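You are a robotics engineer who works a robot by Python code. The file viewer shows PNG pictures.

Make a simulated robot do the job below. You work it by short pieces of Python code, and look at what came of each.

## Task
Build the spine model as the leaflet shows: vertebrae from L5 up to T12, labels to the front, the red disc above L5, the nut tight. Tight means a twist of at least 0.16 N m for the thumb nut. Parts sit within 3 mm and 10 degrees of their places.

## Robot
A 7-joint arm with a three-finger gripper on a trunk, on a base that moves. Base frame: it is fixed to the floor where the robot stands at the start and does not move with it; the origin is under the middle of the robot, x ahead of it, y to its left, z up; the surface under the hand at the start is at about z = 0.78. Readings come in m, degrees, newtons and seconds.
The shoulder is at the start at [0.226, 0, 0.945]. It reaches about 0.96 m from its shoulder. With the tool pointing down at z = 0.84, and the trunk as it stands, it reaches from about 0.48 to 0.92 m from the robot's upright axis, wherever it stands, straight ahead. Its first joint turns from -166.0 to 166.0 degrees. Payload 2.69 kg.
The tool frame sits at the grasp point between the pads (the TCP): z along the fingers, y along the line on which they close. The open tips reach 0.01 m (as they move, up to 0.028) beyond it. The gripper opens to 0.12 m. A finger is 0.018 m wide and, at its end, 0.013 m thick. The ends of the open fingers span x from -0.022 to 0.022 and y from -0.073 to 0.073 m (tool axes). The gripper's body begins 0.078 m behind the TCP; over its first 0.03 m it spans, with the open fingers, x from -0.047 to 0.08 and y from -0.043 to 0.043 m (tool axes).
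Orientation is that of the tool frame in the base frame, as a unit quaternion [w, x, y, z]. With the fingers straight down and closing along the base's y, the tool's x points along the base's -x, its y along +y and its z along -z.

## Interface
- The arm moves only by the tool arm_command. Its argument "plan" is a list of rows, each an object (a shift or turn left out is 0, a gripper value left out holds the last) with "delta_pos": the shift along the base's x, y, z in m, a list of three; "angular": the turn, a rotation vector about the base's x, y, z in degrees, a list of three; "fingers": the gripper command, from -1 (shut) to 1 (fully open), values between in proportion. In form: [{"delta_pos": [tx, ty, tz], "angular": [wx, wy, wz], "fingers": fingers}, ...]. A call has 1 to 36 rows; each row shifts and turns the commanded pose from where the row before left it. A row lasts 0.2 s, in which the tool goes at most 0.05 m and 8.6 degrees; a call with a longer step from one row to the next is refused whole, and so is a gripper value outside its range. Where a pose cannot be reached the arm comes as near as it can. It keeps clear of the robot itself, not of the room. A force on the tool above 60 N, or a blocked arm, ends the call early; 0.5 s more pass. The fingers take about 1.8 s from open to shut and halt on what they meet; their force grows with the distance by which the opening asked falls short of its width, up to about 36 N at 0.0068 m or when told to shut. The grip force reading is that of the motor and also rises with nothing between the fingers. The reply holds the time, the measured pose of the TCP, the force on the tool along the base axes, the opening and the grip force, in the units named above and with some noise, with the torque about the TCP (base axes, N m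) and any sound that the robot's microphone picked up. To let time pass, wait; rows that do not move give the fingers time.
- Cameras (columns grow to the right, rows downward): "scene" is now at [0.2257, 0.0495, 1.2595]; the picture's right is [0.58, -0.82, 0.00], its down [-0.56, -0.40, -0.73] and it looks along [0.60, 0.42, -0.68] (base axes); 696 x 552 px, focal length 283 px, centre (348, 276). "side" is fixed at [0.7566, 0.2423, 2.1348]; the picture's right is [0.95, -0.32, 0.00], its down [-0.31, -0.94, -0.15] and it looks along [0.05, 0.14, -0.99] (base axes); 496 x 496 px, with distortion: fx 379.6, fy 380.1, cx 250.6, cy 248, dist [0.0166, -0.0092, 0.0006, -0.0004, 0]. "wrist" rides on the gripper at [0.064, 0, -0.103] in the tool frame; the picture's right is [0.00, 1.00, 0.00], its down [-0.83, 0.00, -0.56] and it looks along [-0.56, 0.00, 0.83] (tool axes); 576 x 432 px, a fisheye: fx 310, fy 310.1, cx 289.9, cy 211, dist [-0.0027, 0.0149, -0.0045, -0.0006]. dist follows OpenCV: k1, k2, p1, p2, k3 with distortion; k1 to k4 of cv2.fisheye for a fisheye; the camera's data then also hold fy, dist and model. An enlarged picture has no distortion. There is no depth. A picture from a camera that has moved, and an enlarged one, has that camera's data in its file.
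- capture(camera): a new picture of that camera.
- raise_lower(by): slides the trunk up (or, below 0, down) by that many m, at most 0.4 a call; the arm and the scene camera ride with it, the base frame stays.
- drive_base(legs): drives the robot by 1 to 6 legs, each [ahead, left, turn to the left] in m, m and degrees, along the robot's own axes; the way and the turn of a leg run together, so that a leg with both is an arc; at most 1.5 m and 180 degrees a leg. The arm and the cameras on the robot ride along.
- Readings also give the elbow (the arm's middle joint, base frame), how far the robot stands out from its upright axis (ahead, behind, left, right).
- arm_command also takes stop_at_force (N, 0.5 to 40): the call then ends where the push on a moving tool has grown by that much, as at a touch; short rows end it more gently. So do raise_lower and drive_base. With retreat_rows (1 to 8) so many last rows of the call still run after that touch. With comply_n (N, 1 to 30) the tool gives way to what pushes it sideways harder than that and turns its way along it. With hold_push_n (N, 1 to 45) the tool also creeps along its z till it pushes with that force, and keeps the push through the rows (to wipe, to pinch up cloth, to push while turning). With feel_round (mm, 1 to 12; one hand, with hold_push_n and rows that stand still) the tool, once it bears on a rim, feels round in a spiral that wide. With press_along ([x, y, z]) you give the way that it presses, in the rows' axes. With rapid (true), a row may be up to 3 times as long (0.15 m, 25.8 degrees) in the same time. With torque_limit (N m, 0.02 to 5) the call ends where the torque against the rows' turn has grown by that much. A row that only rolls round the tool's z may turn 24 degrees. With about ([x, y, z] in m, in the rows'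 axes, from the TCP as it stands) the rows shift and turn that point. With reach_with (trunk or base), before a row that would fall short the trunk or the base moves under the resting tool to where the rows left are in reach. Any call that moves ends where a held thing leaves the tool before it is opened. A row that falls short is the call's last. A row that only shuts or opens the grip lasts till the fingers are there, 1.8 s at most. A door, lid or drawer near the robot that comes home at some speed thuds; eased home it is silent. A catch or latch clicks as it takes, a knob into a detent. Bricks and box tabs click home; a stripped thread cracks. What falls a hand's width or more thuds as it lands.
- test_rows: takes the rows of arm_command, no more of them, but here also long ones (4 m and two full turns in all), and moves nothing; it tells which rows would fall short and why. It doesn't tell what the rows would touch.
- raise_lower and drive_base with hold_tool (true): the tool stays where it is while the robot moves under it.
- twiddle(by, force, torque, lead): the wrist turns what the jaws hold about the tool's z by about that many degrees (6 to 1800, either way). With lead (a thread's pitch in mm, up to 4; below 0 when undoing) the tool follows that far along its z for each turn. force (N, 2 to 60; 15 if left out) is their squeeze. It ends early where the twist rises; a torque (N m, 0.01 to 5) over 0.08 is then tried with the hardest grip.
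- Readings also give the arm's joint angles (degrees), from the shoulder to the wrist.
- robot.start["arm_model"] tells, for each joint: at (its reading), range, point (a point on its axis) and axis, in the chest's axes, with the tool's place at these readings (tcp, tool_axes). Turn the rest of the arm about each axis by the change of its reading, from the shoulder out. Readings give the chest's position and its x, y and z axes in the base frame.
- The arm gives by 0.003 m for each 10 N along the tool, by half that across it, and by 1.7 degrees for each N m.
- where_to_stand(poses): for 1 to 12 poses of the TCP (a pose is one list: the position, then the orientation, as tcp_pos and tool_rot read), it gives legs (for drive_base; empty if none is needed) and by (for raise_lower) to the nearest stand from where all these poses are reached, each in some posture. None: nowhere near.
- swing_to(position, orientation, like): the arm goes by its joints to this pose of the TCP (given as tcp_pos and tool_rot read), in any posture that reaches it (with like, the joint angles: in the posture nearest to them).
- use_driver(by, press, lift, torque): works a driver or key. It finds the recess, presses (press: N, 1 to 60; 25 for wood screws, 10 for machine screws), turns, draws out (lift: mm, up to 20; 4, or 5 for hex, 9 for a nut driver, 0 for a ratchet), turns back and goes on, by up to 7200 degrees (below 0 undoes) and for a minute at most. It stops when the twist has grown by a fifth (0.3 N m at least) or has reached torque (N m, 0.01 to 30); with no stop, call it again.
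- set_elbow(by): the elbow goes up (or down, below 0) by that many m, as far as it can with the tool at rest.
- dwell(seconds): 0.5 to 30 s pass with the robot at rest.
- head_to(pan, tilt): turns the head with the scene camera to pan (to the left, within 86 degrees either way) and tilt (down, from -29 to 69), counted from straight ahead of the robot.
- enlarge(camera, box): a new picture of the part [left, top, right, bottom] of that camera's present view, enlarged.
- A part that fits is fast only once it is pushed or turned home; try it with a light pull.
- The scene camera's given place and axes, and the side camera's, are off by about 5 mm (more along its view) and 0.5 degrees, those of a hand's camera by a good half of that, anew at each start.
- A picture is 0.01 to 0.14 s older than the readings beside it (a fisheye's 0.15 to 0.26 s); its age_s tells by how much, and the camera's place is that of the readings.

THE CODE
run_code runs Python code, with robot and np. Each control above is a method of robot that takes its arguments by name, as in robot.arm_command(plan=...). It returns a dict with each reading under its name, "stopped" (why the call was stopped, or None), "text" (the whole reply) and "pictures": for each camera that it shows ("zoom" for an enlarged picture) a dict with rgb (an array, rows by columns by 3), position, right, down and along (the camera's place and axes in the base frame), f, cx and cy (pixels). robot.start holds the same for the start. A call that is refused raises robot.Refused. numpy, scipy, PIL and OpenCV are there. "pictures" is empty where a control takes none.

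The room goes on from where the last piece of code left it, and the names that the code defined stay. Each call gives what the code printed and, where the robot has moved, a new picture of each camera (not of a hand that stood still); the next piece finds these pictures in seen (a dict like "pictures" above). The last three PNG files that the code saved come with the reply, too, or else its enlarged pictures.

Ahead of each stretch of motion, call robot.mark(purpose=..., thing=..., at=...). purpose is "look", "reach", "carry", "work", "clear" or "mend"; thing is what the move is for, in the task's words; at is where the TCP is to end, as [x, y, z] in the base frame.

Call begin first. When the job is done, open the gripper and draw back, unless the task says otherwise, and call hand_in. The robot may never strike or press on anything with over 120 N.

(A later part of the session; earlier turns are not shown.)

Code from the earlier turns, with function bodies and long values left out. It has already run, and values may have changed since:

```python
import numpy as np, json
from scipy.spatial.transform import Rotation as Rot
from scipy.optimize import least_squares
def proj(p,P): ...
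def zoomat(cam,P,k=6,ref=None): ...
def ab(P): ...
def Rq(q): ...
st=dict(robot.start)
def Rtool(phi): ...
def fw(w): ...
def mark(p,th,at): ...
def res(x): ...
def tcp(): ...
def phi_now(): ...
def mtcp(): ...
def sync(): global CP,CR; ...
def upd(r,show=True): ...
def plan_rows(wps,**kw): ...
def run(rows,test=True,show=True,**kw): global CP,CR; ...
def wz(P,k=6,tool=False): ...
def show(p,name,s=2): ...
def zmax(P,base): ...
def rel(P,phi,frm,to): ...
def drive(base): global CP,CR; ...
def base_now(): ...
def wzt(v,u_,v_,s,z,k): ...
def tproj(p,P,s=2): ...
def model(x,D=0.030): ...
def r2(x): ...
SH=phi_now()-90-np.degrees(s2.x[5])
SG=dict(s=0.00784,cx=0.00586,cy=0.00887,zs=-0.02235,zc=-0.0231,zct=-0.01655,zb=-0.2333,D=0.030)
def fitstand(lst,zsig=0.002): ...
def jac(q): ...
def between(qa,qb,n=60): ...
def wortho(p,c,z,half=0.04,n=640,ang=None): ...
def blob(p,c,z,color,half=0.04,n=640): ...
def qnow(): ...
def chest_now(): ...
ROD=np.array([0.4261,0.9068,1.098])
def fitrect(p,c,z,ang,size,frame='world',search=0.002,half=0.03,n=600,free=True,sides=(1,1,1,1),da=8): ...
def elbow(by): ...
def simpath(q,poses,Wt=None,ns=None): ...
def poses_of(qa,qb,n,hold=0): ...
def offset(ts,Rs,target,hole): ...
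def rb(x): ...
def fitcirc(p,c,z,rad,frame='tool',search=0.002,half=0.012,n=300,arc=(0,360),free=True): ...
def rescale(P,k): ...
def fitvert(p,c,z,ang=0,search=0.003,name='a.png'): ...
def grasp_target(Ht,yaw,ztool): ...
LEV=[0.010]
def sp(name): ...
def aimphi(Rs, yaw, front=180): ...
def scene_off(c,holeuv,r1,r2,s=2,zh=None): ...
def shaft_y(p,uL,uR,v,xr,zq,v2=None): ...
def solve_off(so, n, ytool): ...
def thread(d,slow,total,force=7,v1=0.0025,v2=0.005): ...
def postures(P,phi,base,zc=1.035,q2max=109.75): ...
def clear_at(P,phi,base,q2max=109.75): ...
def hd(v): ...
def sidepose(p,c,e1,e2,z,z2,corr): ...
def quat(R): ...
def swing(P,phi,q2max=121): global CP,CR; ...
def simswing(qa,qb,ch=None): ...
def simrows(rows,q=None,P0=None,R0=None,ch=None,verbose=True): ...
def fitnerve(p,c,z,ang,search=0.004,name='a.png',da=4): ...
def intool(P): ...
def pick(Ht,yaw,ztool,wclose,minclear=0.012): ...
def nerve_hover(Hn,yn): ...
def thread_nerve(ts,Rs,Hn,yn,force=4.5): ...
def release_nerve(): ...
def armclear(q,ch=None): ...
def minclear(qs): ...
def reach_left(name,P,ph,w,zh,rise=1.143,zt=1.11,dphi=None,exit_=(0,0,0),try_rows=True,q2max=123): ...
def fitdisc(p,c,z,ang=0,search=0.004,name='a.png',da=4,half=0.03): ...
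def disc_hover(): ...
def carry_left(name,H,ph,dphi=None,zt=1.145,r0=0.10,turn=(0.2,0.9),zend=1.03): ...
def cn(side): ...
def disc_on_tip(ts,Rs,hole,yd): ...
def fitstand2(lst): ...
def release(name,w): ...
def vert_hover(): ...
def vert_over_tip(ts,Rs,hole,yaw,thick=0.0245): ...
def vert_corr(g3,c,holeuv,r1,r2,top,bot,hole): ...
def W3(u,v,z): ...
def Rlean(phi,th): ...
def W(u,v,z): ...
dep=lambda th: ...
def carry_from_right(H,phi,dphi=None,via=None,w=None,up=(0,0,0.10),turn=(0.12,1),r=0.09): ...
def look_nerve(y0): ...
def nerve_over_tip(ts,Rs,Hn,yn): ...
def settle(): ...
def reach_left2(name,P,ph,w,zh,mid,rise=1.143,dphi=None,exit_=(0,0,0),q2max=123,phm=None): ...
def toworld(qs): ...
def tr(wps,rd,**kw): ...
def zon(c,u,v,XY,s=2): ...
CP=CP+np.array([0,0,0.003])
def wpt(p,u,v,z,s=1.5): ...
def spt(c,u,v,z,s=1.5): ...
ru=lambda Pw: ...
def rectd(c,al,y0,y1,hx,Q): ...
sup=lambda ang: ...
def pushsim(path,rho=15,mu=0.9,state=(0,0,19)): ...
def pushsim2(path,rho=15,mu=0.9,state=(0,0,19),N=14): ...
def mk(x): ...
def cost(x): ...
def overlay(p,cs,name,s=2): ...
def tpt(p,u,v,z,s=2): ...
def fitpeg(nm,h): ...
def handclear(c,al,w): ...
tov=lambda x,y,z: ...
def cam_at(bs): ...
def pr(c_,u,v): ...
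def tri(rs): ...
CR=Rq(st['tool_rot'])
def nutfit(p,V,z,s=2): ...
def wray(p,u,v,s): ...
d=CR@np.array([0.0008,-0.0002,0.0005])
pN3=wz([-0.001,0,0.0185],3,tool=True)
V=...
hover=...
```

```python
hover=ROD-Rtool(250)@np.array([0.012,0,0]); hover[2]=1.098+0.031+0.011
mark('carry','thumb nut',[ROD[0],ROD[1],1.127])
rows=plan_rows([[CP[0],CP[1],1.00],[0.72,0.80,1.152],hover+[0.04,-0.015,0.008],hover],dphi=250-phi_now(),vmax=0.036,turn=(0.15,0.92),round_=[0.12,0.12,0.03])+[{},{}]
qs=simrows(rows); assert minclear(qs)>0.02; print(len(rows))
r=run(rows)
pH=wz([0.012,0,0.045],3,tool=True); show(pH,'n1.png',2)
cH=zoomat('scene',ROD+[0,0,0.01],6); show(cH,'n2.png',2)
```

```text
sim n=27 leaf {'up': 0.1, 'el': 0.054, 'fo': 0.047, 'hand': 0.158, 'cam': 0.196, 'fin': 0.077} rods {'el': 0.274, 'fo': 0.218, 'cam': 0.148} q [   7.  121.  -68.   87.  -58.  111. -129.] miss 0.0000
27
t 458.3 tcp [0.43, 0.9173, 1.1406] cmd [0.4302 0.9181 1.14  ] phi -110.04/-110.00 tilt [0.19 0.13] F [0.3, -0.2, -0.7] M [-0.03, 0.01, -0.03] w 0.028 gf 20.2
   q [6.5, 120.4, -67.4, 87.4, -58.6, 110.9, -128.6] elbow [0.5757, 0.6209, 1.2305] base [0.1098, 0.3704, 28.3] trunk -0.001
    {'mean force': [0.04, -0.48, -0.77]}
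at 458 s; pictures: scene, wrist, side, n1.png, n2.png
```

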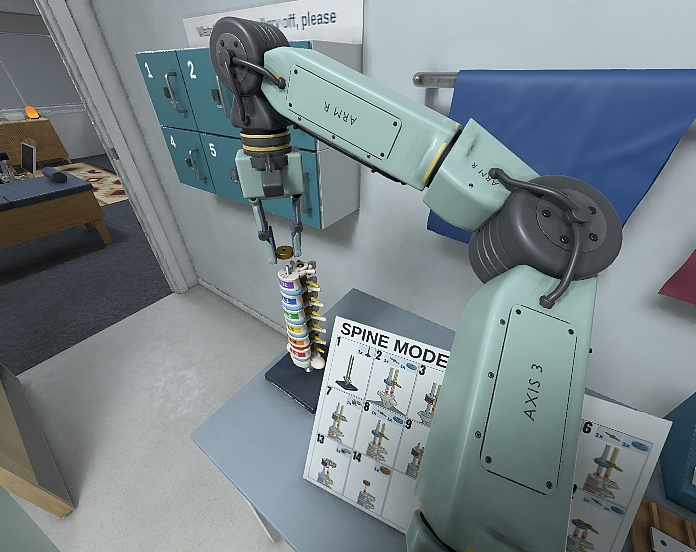

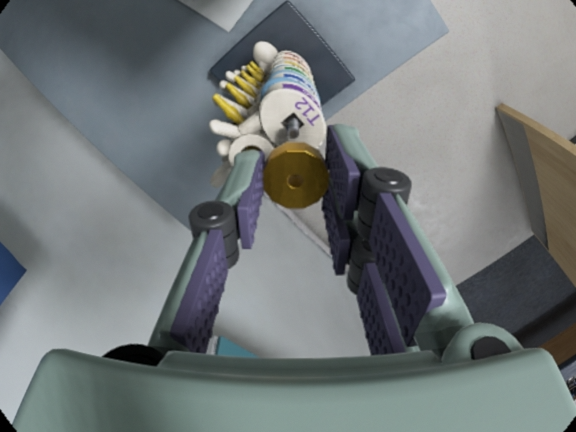

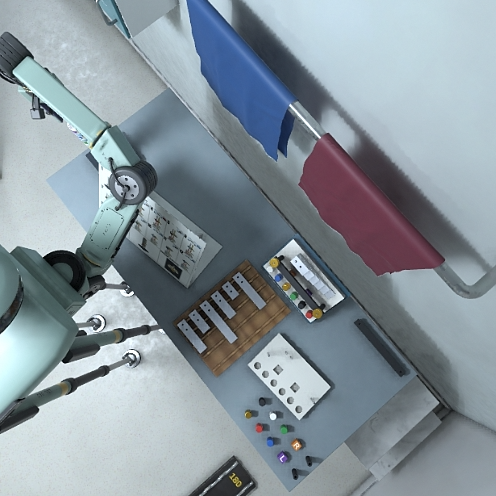

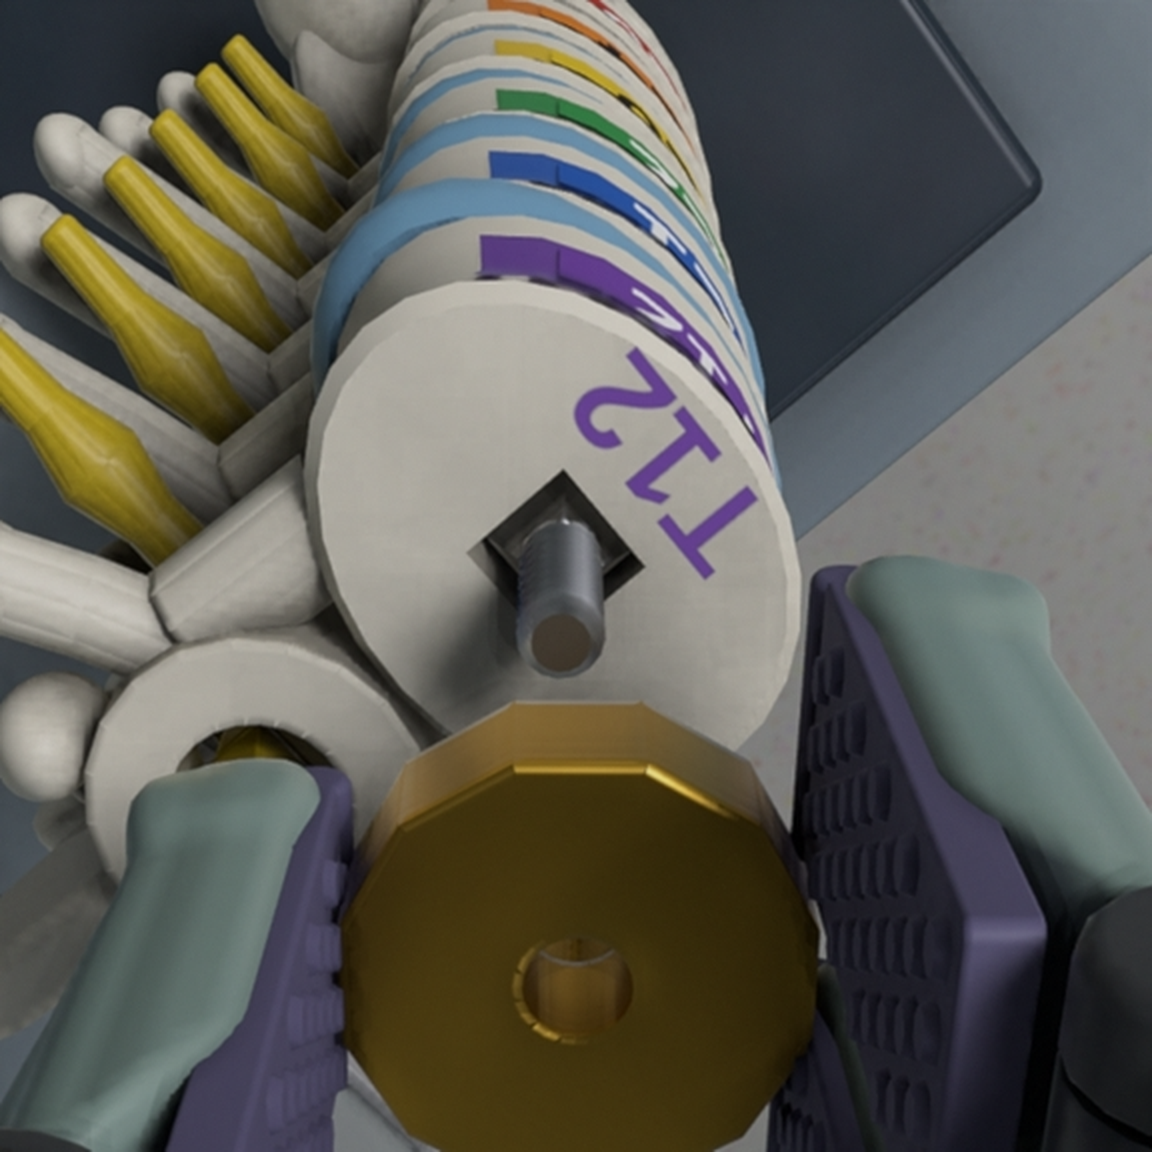

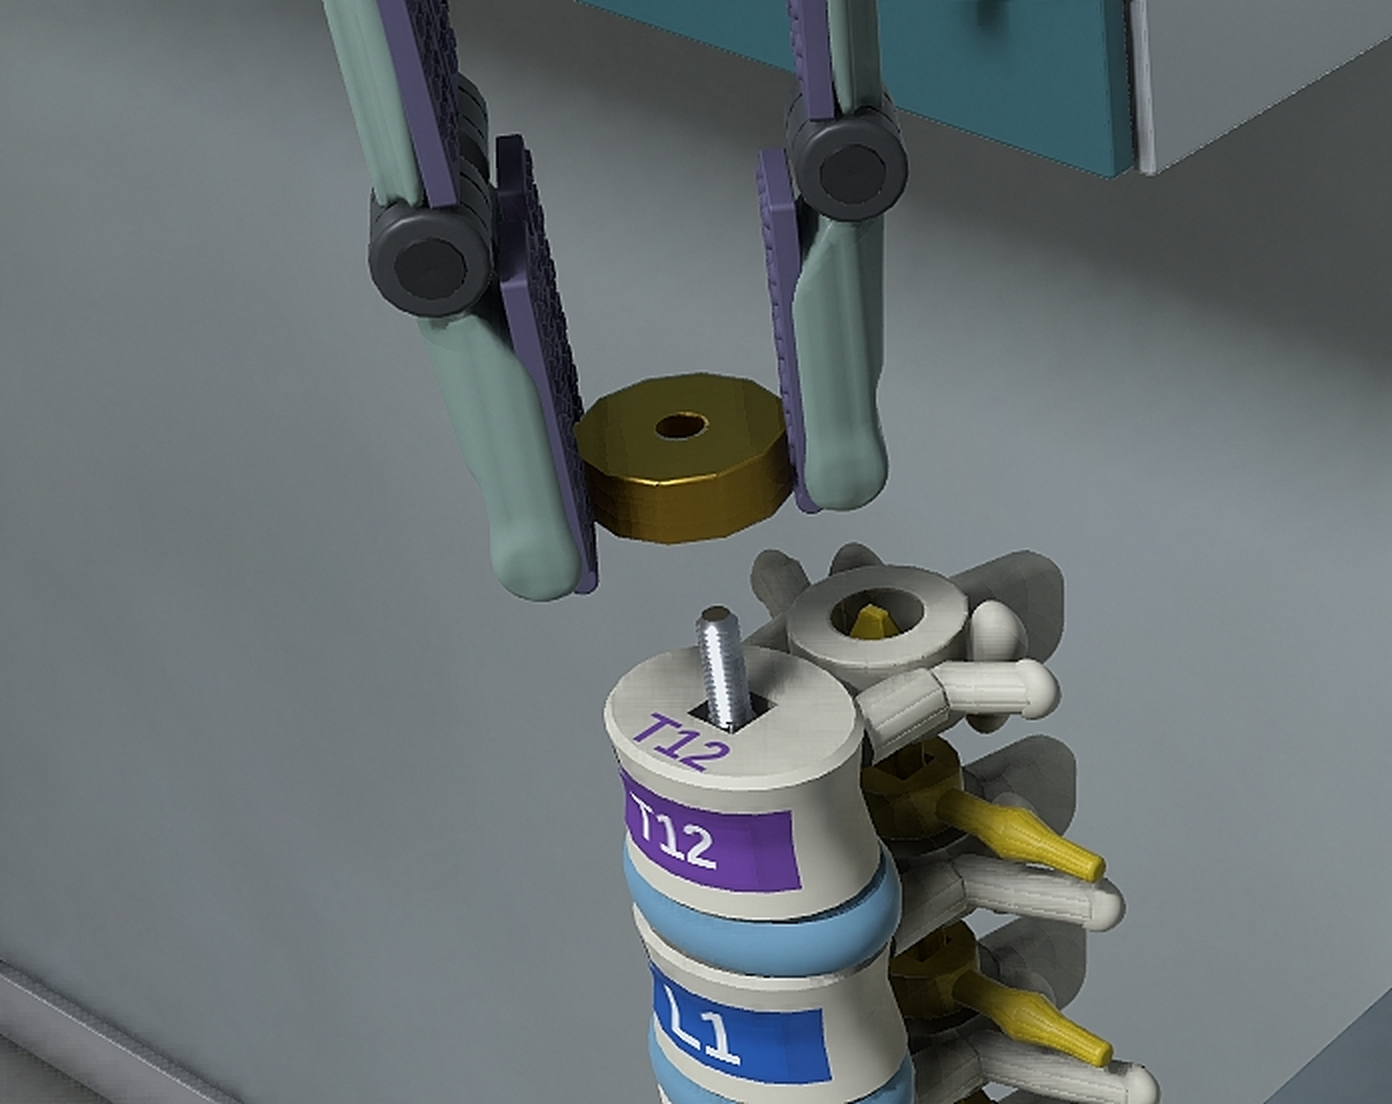

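```python
pH6=wz([0.006,0,0.032],6,tool=True); show(pH6,'n1.png',2)
from PIL import Image
im=Image.fromarray(cH['rgb']); W_,H_=im.size
im.crop((270,170,420,380)).resize((150*6,210*6),Image.LANCZOS).save('n2.png')
for z in (0.0416,0.0426,0.0436): print(tpt(pH,560,641,z)*1000)
print(intool(ROD)*1000)
```

```text
[12.0355 -0.8173 41.6   ]
[11.6812 -0.8075 42.6   ]
[11.3269 -0.7978 43.6   ]
[12.  0. 42.]
at 458 s; pictures: n1.png, n2.png
```

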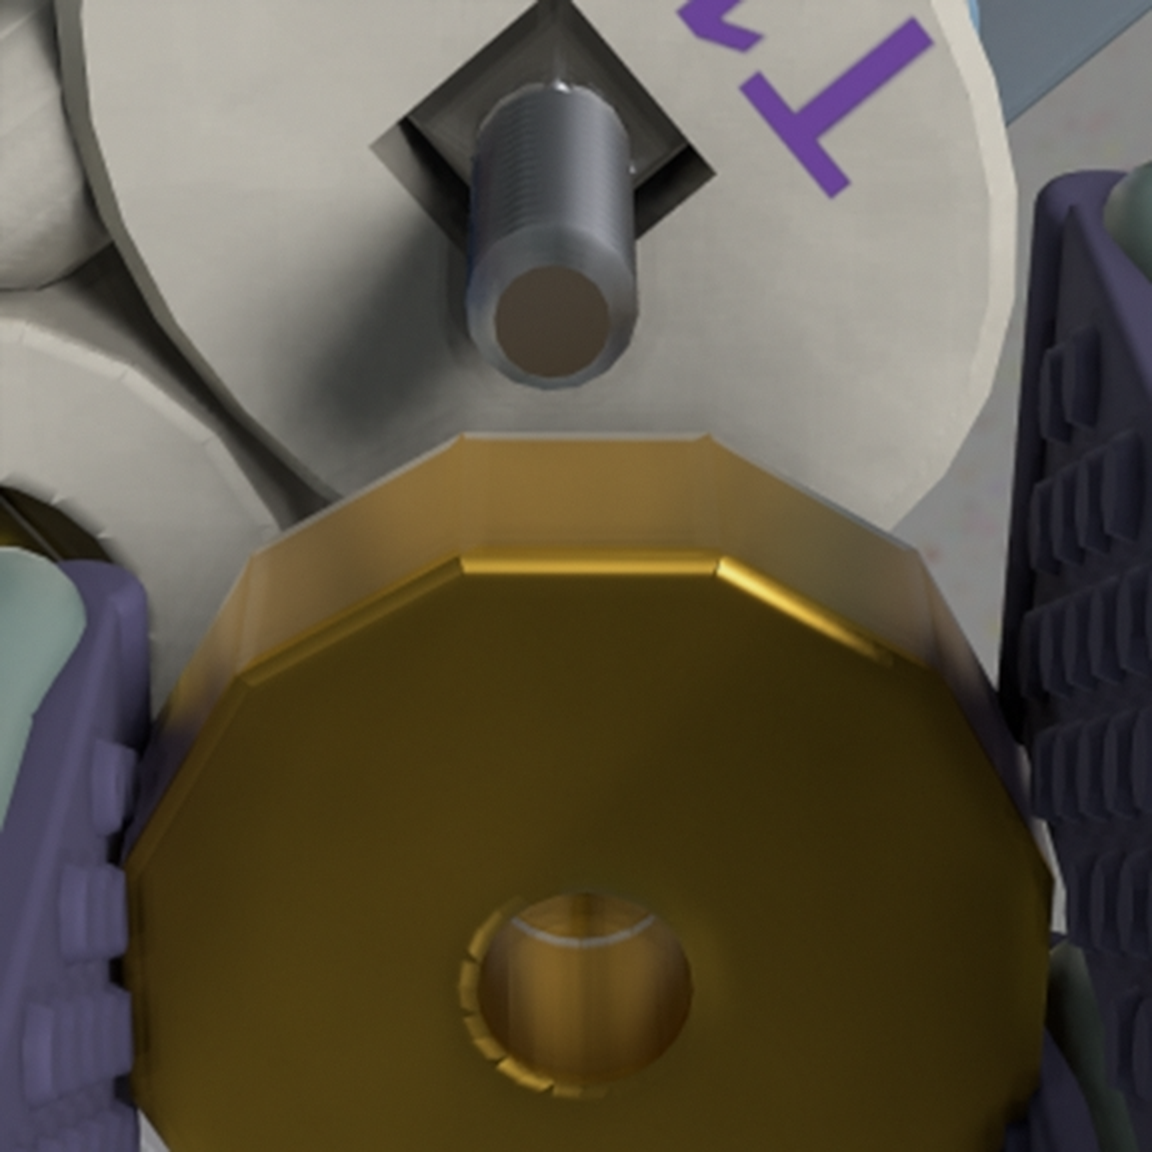

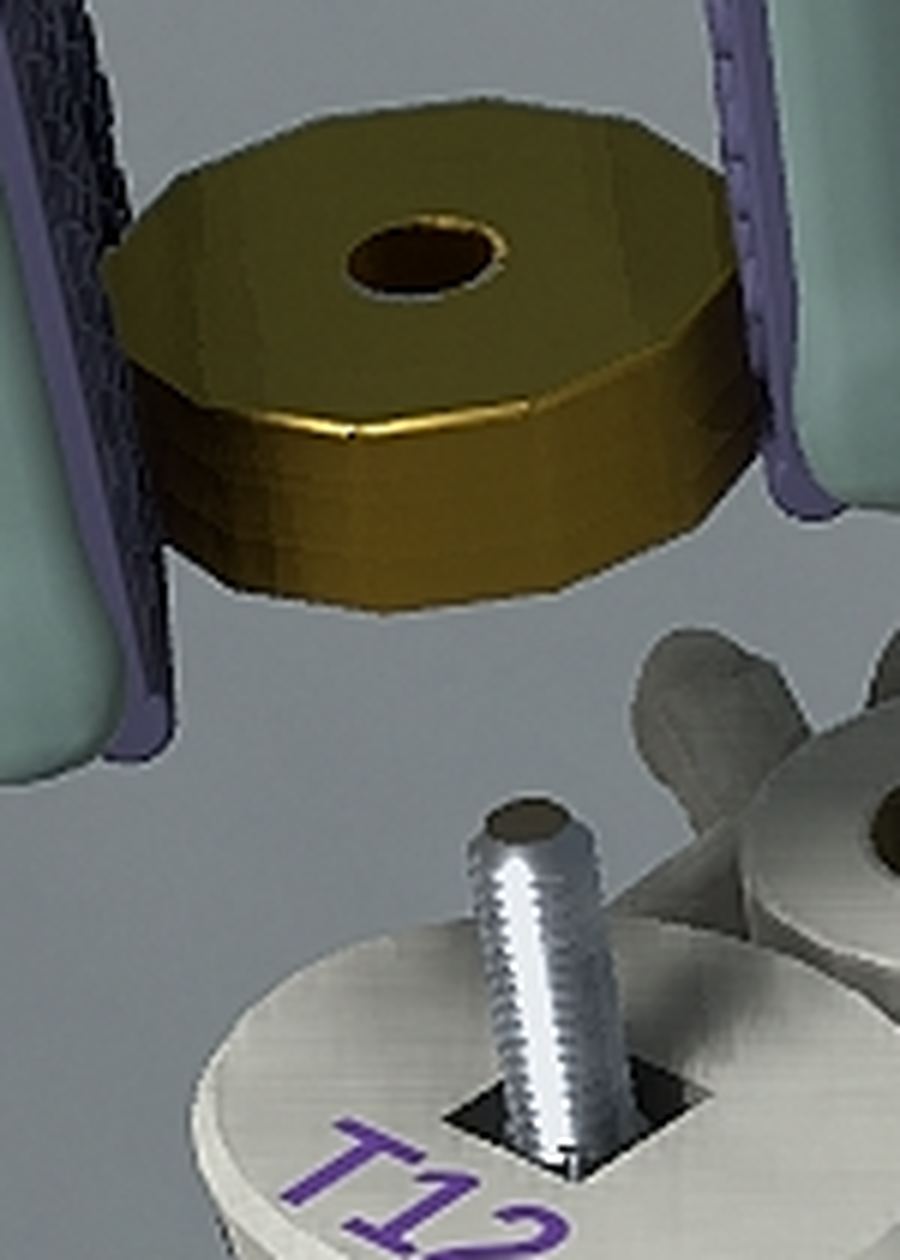

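```python
def cpx(u,v,l,t,k): return np.array([(u+0.5)/k-0.5+l,(v+0.5)/k-0.5+t])
N=tpt(pH6,586,987,0.0166); print('bore',N*1000)
N=np.array([-0.00085,0.0003,0.0166])
mR=Rq(st['tool_rot']); mP=mtcp()
sN=cpx(426,259,270,170,6); sT=cpx(527,821,270,170,6)
def rr(x):
    T_=x[:3]; sh=np.r_[x[3:6]]
    a=(tproj(pH6,T_)[0]-[552.5,321])/2
    b=(np.array(proj(cH,mP+sh+mR@N))-sN)/0.3; c=(np.array(proj(cH,mP+sh+mR@T_))-sT)/0.3
    return np.r_[a,b,c,sh/0.008]
s=least_squares(rr,np.r_[0.012,0,0.042,0,0,0],x_scale=0.001); print(s.x*1000,s.fun.round(2))
TIPt=s.x[:3]; print('tip world',mP+mR@TIPt)
```

```text
bore [-0.7019  0.3095 16.6   ]
[12.7446 -0.7011 39.194   0.3336 -0.4985 -2.4612] [ 0.54 -0.   -0.64  0.09  0.64 -0.1   0.04 -0.06 -0.31]
tip world [0.4264 0.9052 1.1014]
at 458 s; pictures: none, as the robot has not moved
```

```python
im=Image.fromarray(cH['rgb'])
print(cH['f'],cH['position'],np.linalg.norm(cH['position']-ROD))
def nv(x,k,dz=0):
    a=np.radians(15+30*k+x[4]); return x[:3]+[x[3]*np.cos(a),x[3]*np.sin(a),dz]
# wrist top vertices in pN3 (k: angle 15+30k from +x toward +y)
Wv={-1:(511,369),0:(650,370),1:(771,436),2:(834,551),3:(826,672),4:(752,766),5:(637,819),6:(511,818),7:(397,764),8:(330,668),9:(326,548),10:(390,437)}
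x0=np.r_[N,0.015,0]
for k in range(12): print(k,((np.array(proj(cH,mP+s.x[3:]+mR@nv(x0,k)))-[270,170]+0.5)*6-0.5).round(0),((np.array(proj(cH,mP+s.x[3:]+mR@nv(x0,k,0.010)))-[270,170]+0.5)*6-0.5).round(0))
for nm,P in dict(f1F=[0.021,0.0145,0.028],thF=[0.008,-0.0145,0.028]).items(): print(nm,((np.array(proj(cH,mP+s.x[3:]+mR@np.array(P)))-[270,170]+0.5)*6-0.5).round(0))
for nm,uv in dict(F=(563,469),R=(644,566),L=(467,553)).items(): print(nm,tpt(pH,*uv,0.0601)*1000)
```

```text
1697.1 [0.2943 0.5195 1.3632] 0.48754853091769235
0 [355. 431.] [386. 617.]
1 [200. 405.] [232. 591.]
2 [108. 340.] [141. 525.]
3 [103. 255.] [136. 439.]
4 [183. 173.] [214. 356.]
5 [325. 116.] [354. 297.]
6 [491.  96.] [518. 278.]
7 [640. 120.] [665. 301.]
8 [734. 180.] [759. 363.]
9 [747. 263.] [772. 447.]
10 [673. 347.] [699. 533.]
11 [530. 409.] [558. 595.]
f1F [166. 759.]
thF [791. 527.]
F [18.2542 -0.5544 60.1   ]
R [11.2199  5.5155 60.1   ]
L [12.1165 -7.5637 60.1   ]
at 458 s; pictures: none, as the robot has not moved
```

```python
dT=TIPt-N; print(dT*1000)
mP0,mR0=mP.copy(),mR.copy(); SHs=s.x[3:].copy(); TIPW=mP+mR@TIPt
d=mR@np.array([dT[0],dT[1],0]); d[2]=-0.004
tilt=Rot.from_matrix(Rtool(250)@mR.T).as_rotvec(); print(np.degrees(tilt))
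rows=plan_rows([CP+d],vmax=0.005)+[{},{}]
r=run(rows,test=False)
pJ=wz([0.008,0,0.035],4,tool=True); show(pJ,'n1.png',2)
cJ=zoomat('scene',ROD+[0,0,0.01],6); Image.fromarray(cJ['rgb']).crop((270,170,420,380)).resize((150*6,210*6),Image.LANCZOS).save('n2.png')
print('tip in tool by readings',Rq(st['tool_rot']).T@(TIPW-mtcp())*1000)
```

```text
[13.5946 -1.0011 22.594 ]
[-0.1315  0.1878  0.0441]
t 459.6 tcp [0.4267, 0.9057, 1.1381] cmd [0.4265 0.905  1.136 ] phi -110.11/-110.00 tilt [0.19 0.13] F [-0.8, 0.5, -0.6] M [-0.03, 0.04, -0.01] w 0.028 gf 19.9
   q [8.6, 120.0, -65.9, 90.7, -57.7, 110.4, -127.0] elbow [0.5803, 0.6117, 1.2325] base [0.1098, 0.3704, 28.3] trunk -0.001
    {'mean force': [0.12, -0.57, -1.23]}
tip in tool by readings [ 0.7081  0.1681 36.7315]
at 460 s; pictures: scene, wrist, side, n1.png, n2.png
```

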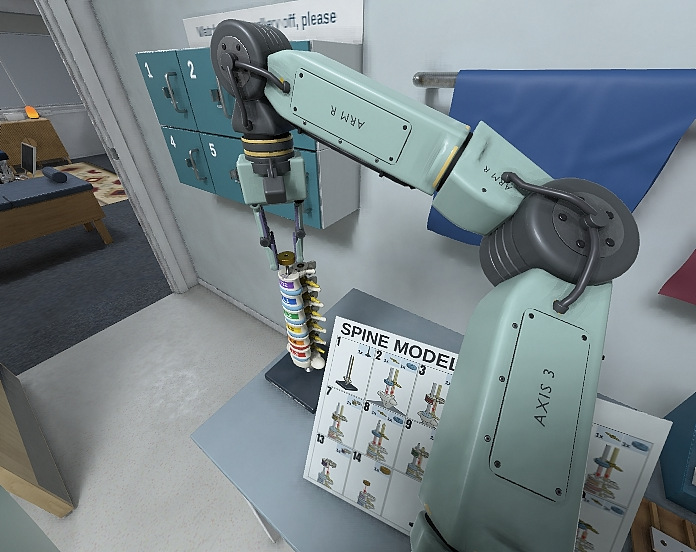

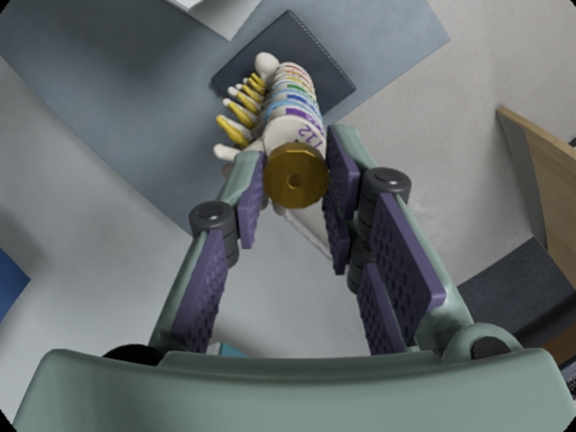

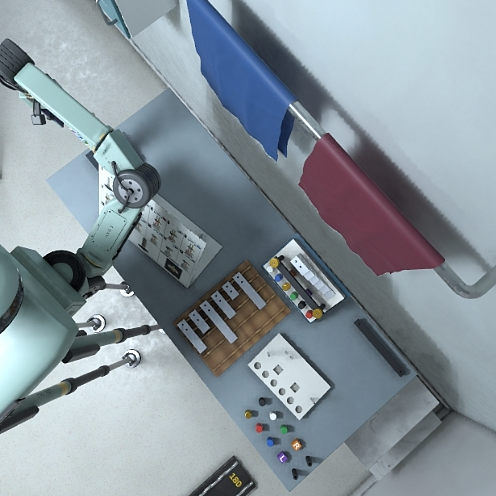

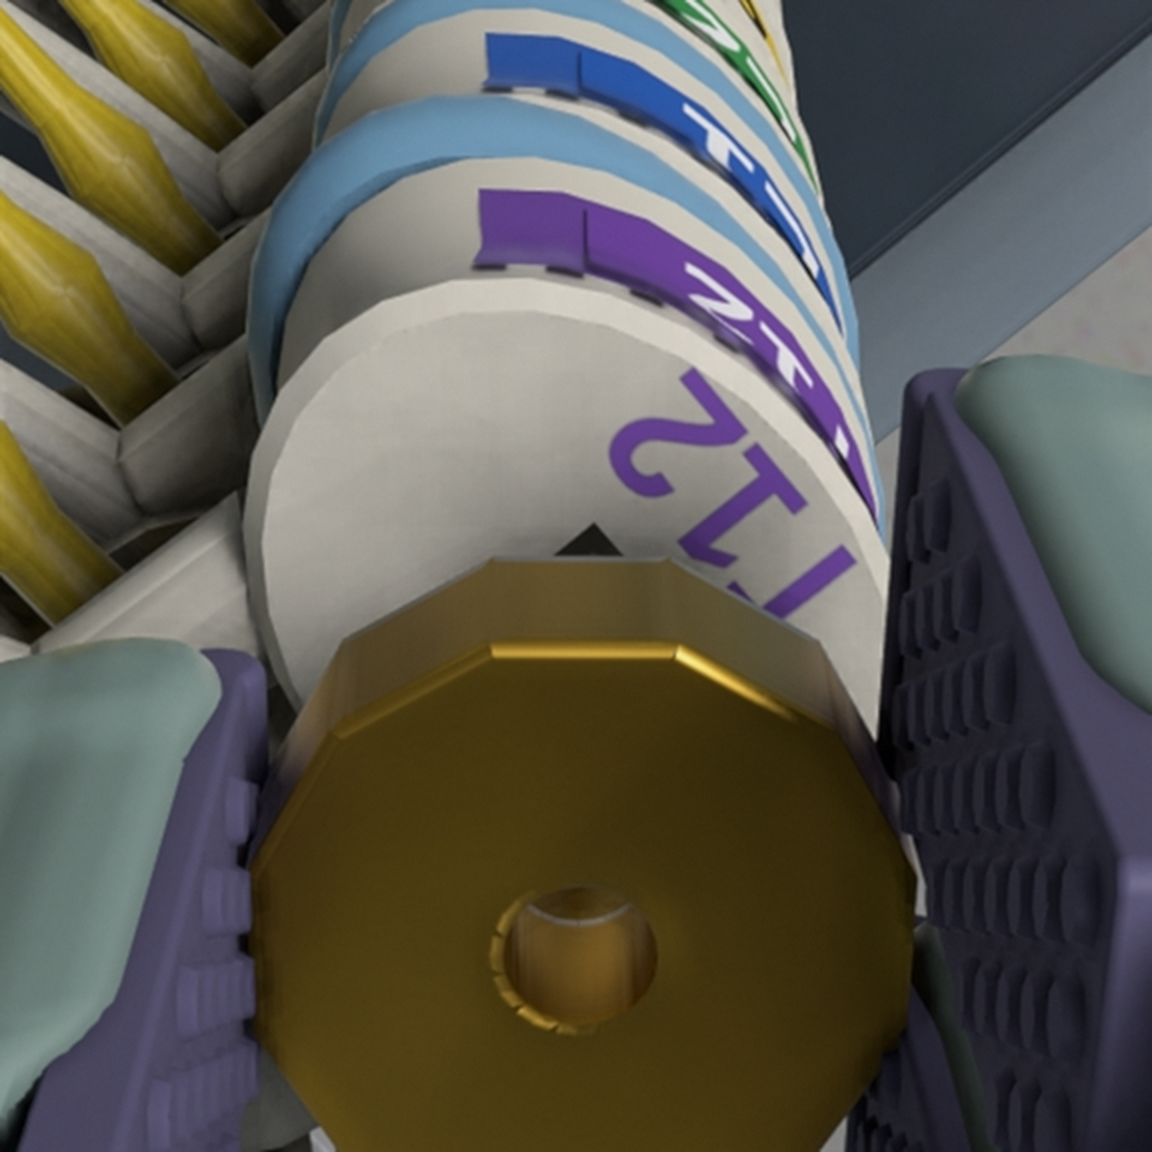

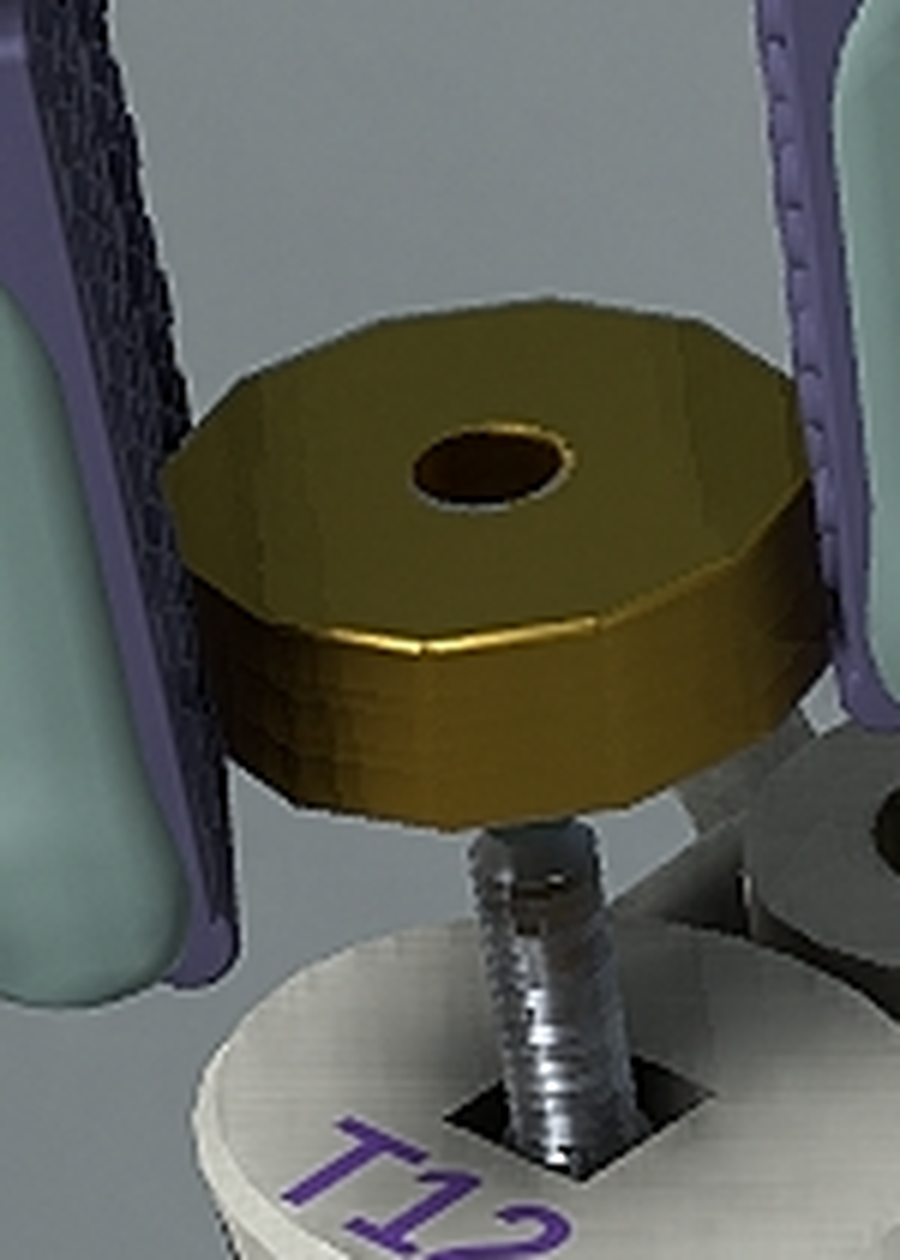

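```python
ZT=TIPt[2]+0.0175
F0=[tpt(pH,*uv,ZT) for uv in [(563,469),(640,346),(722,452),(757,500)]]
FW=[mP0+mR0@f_ for f_ in F0]
def reloc(pw,uvs,cs,nutuv,holeuv,l=270,t=170,k=6):
    R1=Rq(st['tool_rot']); P1=mtcp()
    ref=np.array(proj(cH,mP0+SHs+mR0@tpt(pH,644,566,ZT))); ref0=cpx(443,1117,270,170,6)
    def rr(x):
        P=P1+x[:3]; R=Rot.from_rotvec(x[3:6]).as_matrix()@R1
        a=np.concatenate([(tproj(pw,R.T@(f_-P))[0]-uv)/1.5 for f_,uv in zip(FW,uvs) if uv is not None])
        corr=(np.array(proj(cs,mP0+SHs+mR0@tpt(pH,644,566,ZT)))-cpx(*holeuv,l,t,k))-(ref-ref0)
        b=(np.array(proj(cs,P+SHs+R@N))-corr-cpx(*nutuv,l,t,k))/0.4
        return np.r_[a,b,x[3:6]/0.002]
    s_=least_squares(rr,np.zeros(6),x_scale=0.001); P=P1+s_.x[:3]; R=Rot.from_rotvec(s_.x[3:6]).as_matrix()@R1
    tip=R.T@(TIPW-P); print('corr',s_.x[:3]*1000,'res',s_.fun.round(1),'tip-N',(tip-N)*1000); return tip-N
dT=reloc(pJ,[(594,522),(697,368),(806,501),(855,562)],cJ,(492,466),(445,1118))
```

```text
corr [ 0.1842 -2.3599 -0.3706] res [-0.6  0.7  0.2 -1.1  0.5  0.2 -0.9  0.3  1.1 -0.2 -0.2 -0.7 -0. ] tip-N [-0.589   0.9072 19.7641]
at 460 s; pictures: none, as the robot has not moved
```

```python
d=Rq(st['tool_rot'])@np.array([dT[0],dT[1],0])*0.75
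rows=[{'delta_pos':[float(d[0]),float(d[1]),-0.002]}]+[{'delta_pos':[0,0,-0.0012]}]*9
r=run(rows,test=False,stop_at_force=3)
settle(); print(st['mean force'],st['tcp_pos'])
pJ=wz([0.008,0,0.035],4,tool=True); show(pJ,'n1.png',2)
cJ=zoomat('scene',ROD+[0,0,0.01],6); Image.fromarray(cJ['rgb']).crop((270,170,420,380)).resize((150*6,210*6),Image.LANCZOS).save('n2.png')
```

```text
t 461.9 tcp [0.426, 0.9053, 1.1256] cmd [0.426  0.9056 1.1232] phi -110.11/-110.00 tilt [0.19 0.13] F [-0.3, -0.4, -1.4] M [0.01, 0.0, 0.01] w 0.028 gf 20.3
   q [8.9, 119.1, -66.5, 92.4, -58.3, 109.3, -126.4] elbow [0.5848, 0.6141, 1.2253] base [0.1098, 0.3704, 28.3] trunk -0.001
[0.52, -0.42, -0.46] [0.426, 0.9053, 1.1256]
at 462 s; pictures: scene, wrist, side, n1.png, n2.png
```

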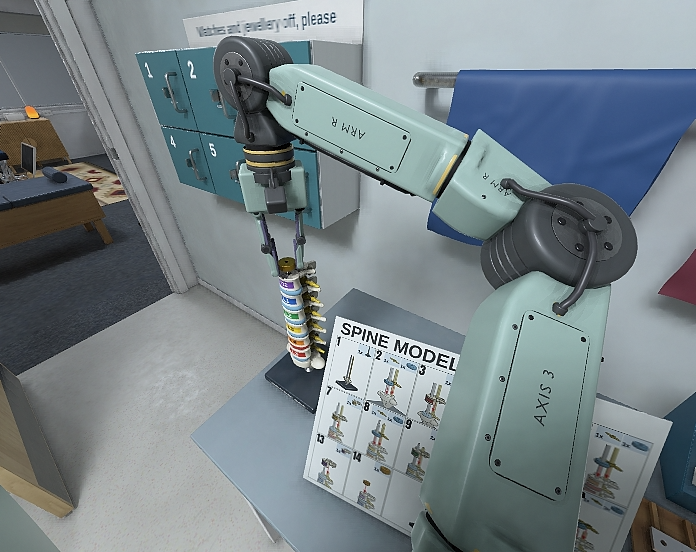

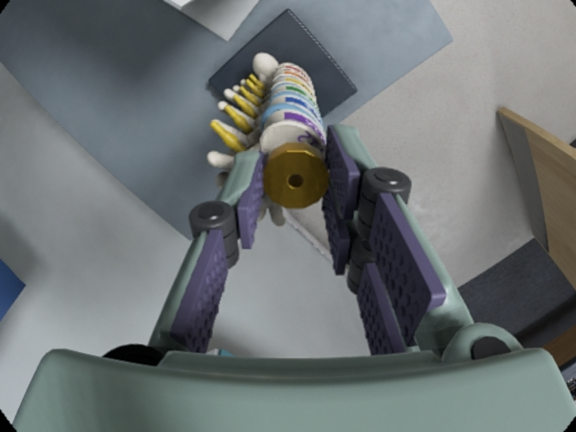

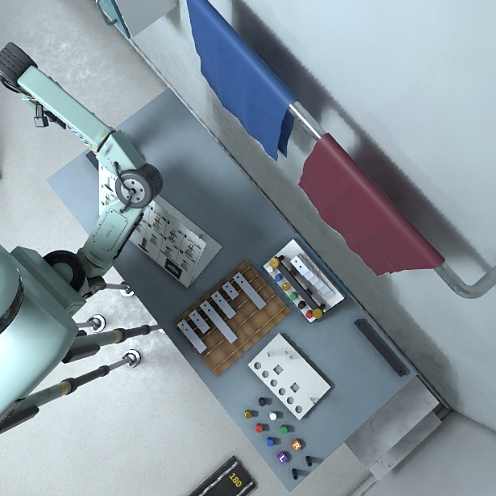

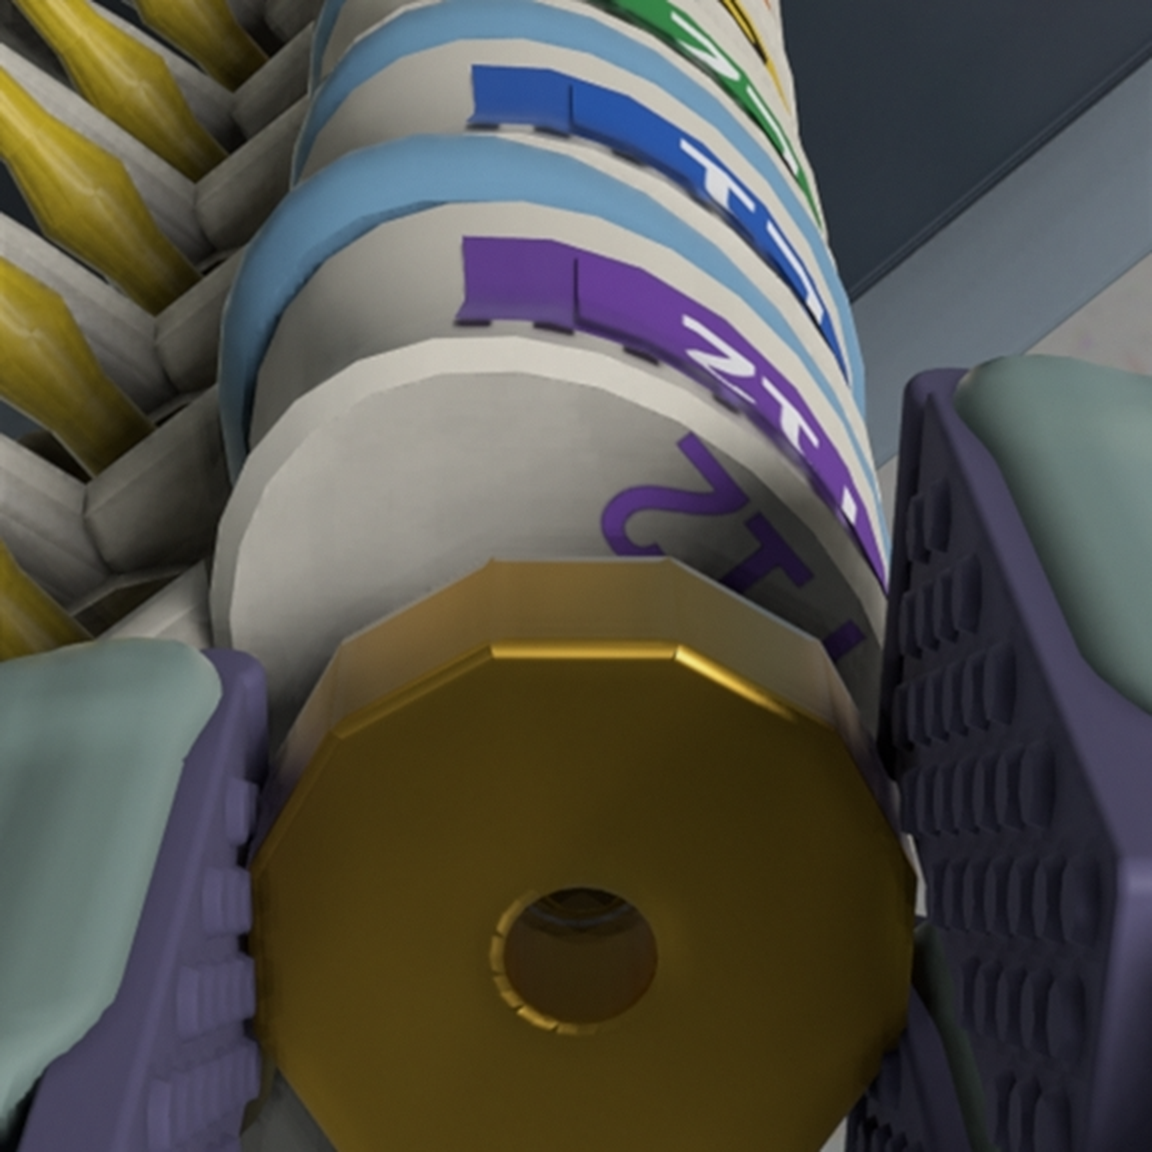

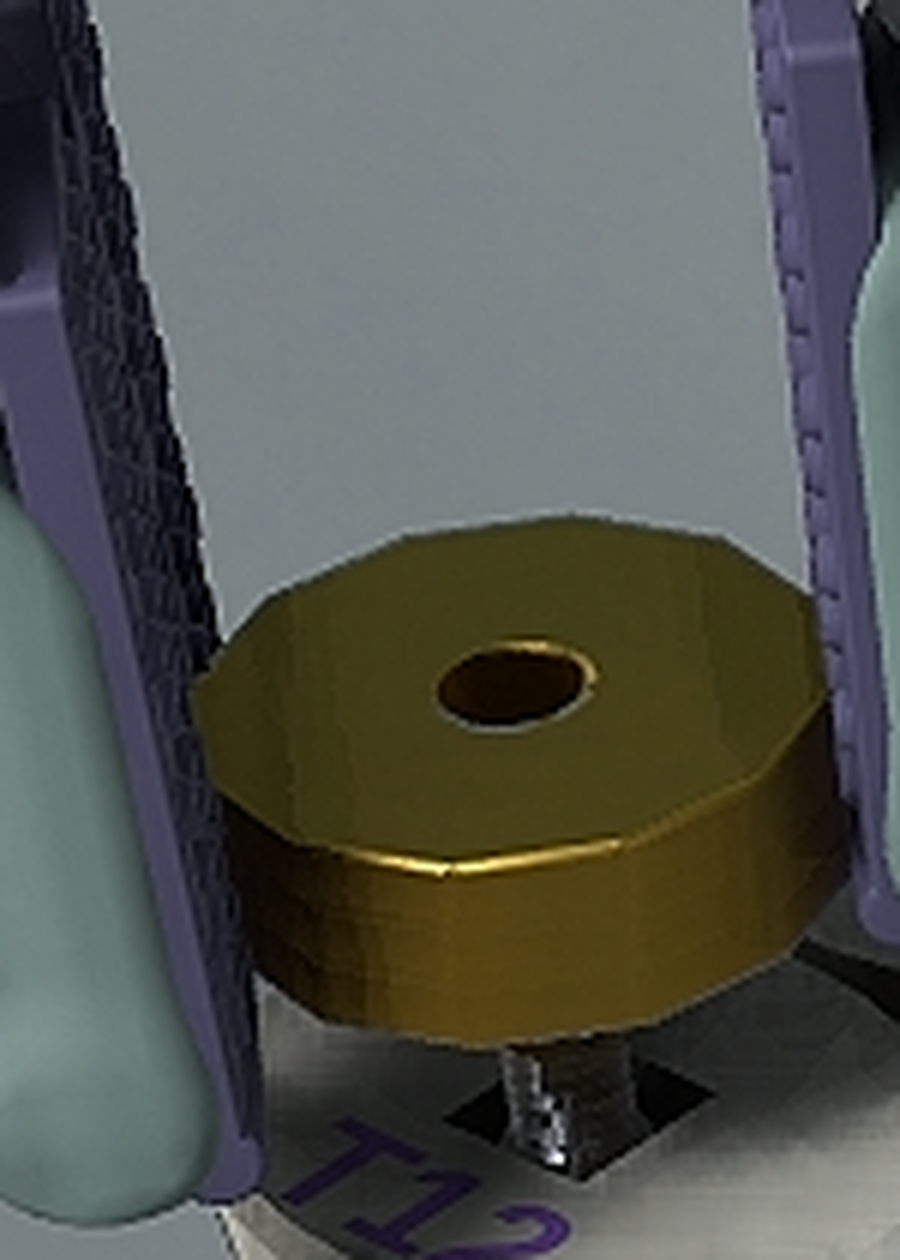

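```python
dT=reloc(pJ,[None,(693,431),(814,577),(866,637)],cJ,(515,687),(445,1118))
rows=[{'delta_pos':[0,0,-0.001]}]*8
r=run(rows,test=False,stop_at_force=3)
settle(); print(st['mean force'],st['tcp_pos'])
pJ=wz([0.008,0,0.035],4,tool=True); show(pJ,'n1.png',2)
cJ=zoomat('scene',ROD+[0,0,0.01],6); Image.fromarray(cJ['rgb']).crop((270,170,420,380)).resize((150*6,210*6),Image.LANCZOS).save('n2.png')
```

```text
corr [ 0.6763 -0.9244 -0.3675] res [ 1.9  0.3 -0.4 -1.8 -1.7  1.3  0.3  0.2 -0.1 -0.1 -0.5] tip-N [0.2625 0.279  7.267 ]
t 464.0 tcp [0.4259, 0.9045, 1.1208] cmd [0.426  0.9056 1.1208] phi -110.04/-110.00 tilt [0.19 0.13] F [-0.5, 0.0, -2.4] M [-0.07, 0.0, 0.02] w 0.028 gf 20.0
   q [9.1, 118.7, -66.6, 93.0, -58.4, 109.0, -126.2] elbow [0.5854, 0.6108, 1.226] base [0.1098, 0.3704, 28.3] trunk -0.002
   STOP stopped in row 5: the force on the tool changed by as much as was asked; the commanded pose now lies on the row's line, as far along as the tool got
[-1.52, -0.3, -3.94] [0.4262, 0.9044, 1.1211]
at 465 s; pictures: scene, wrist, side, n1.png, n2.png
```

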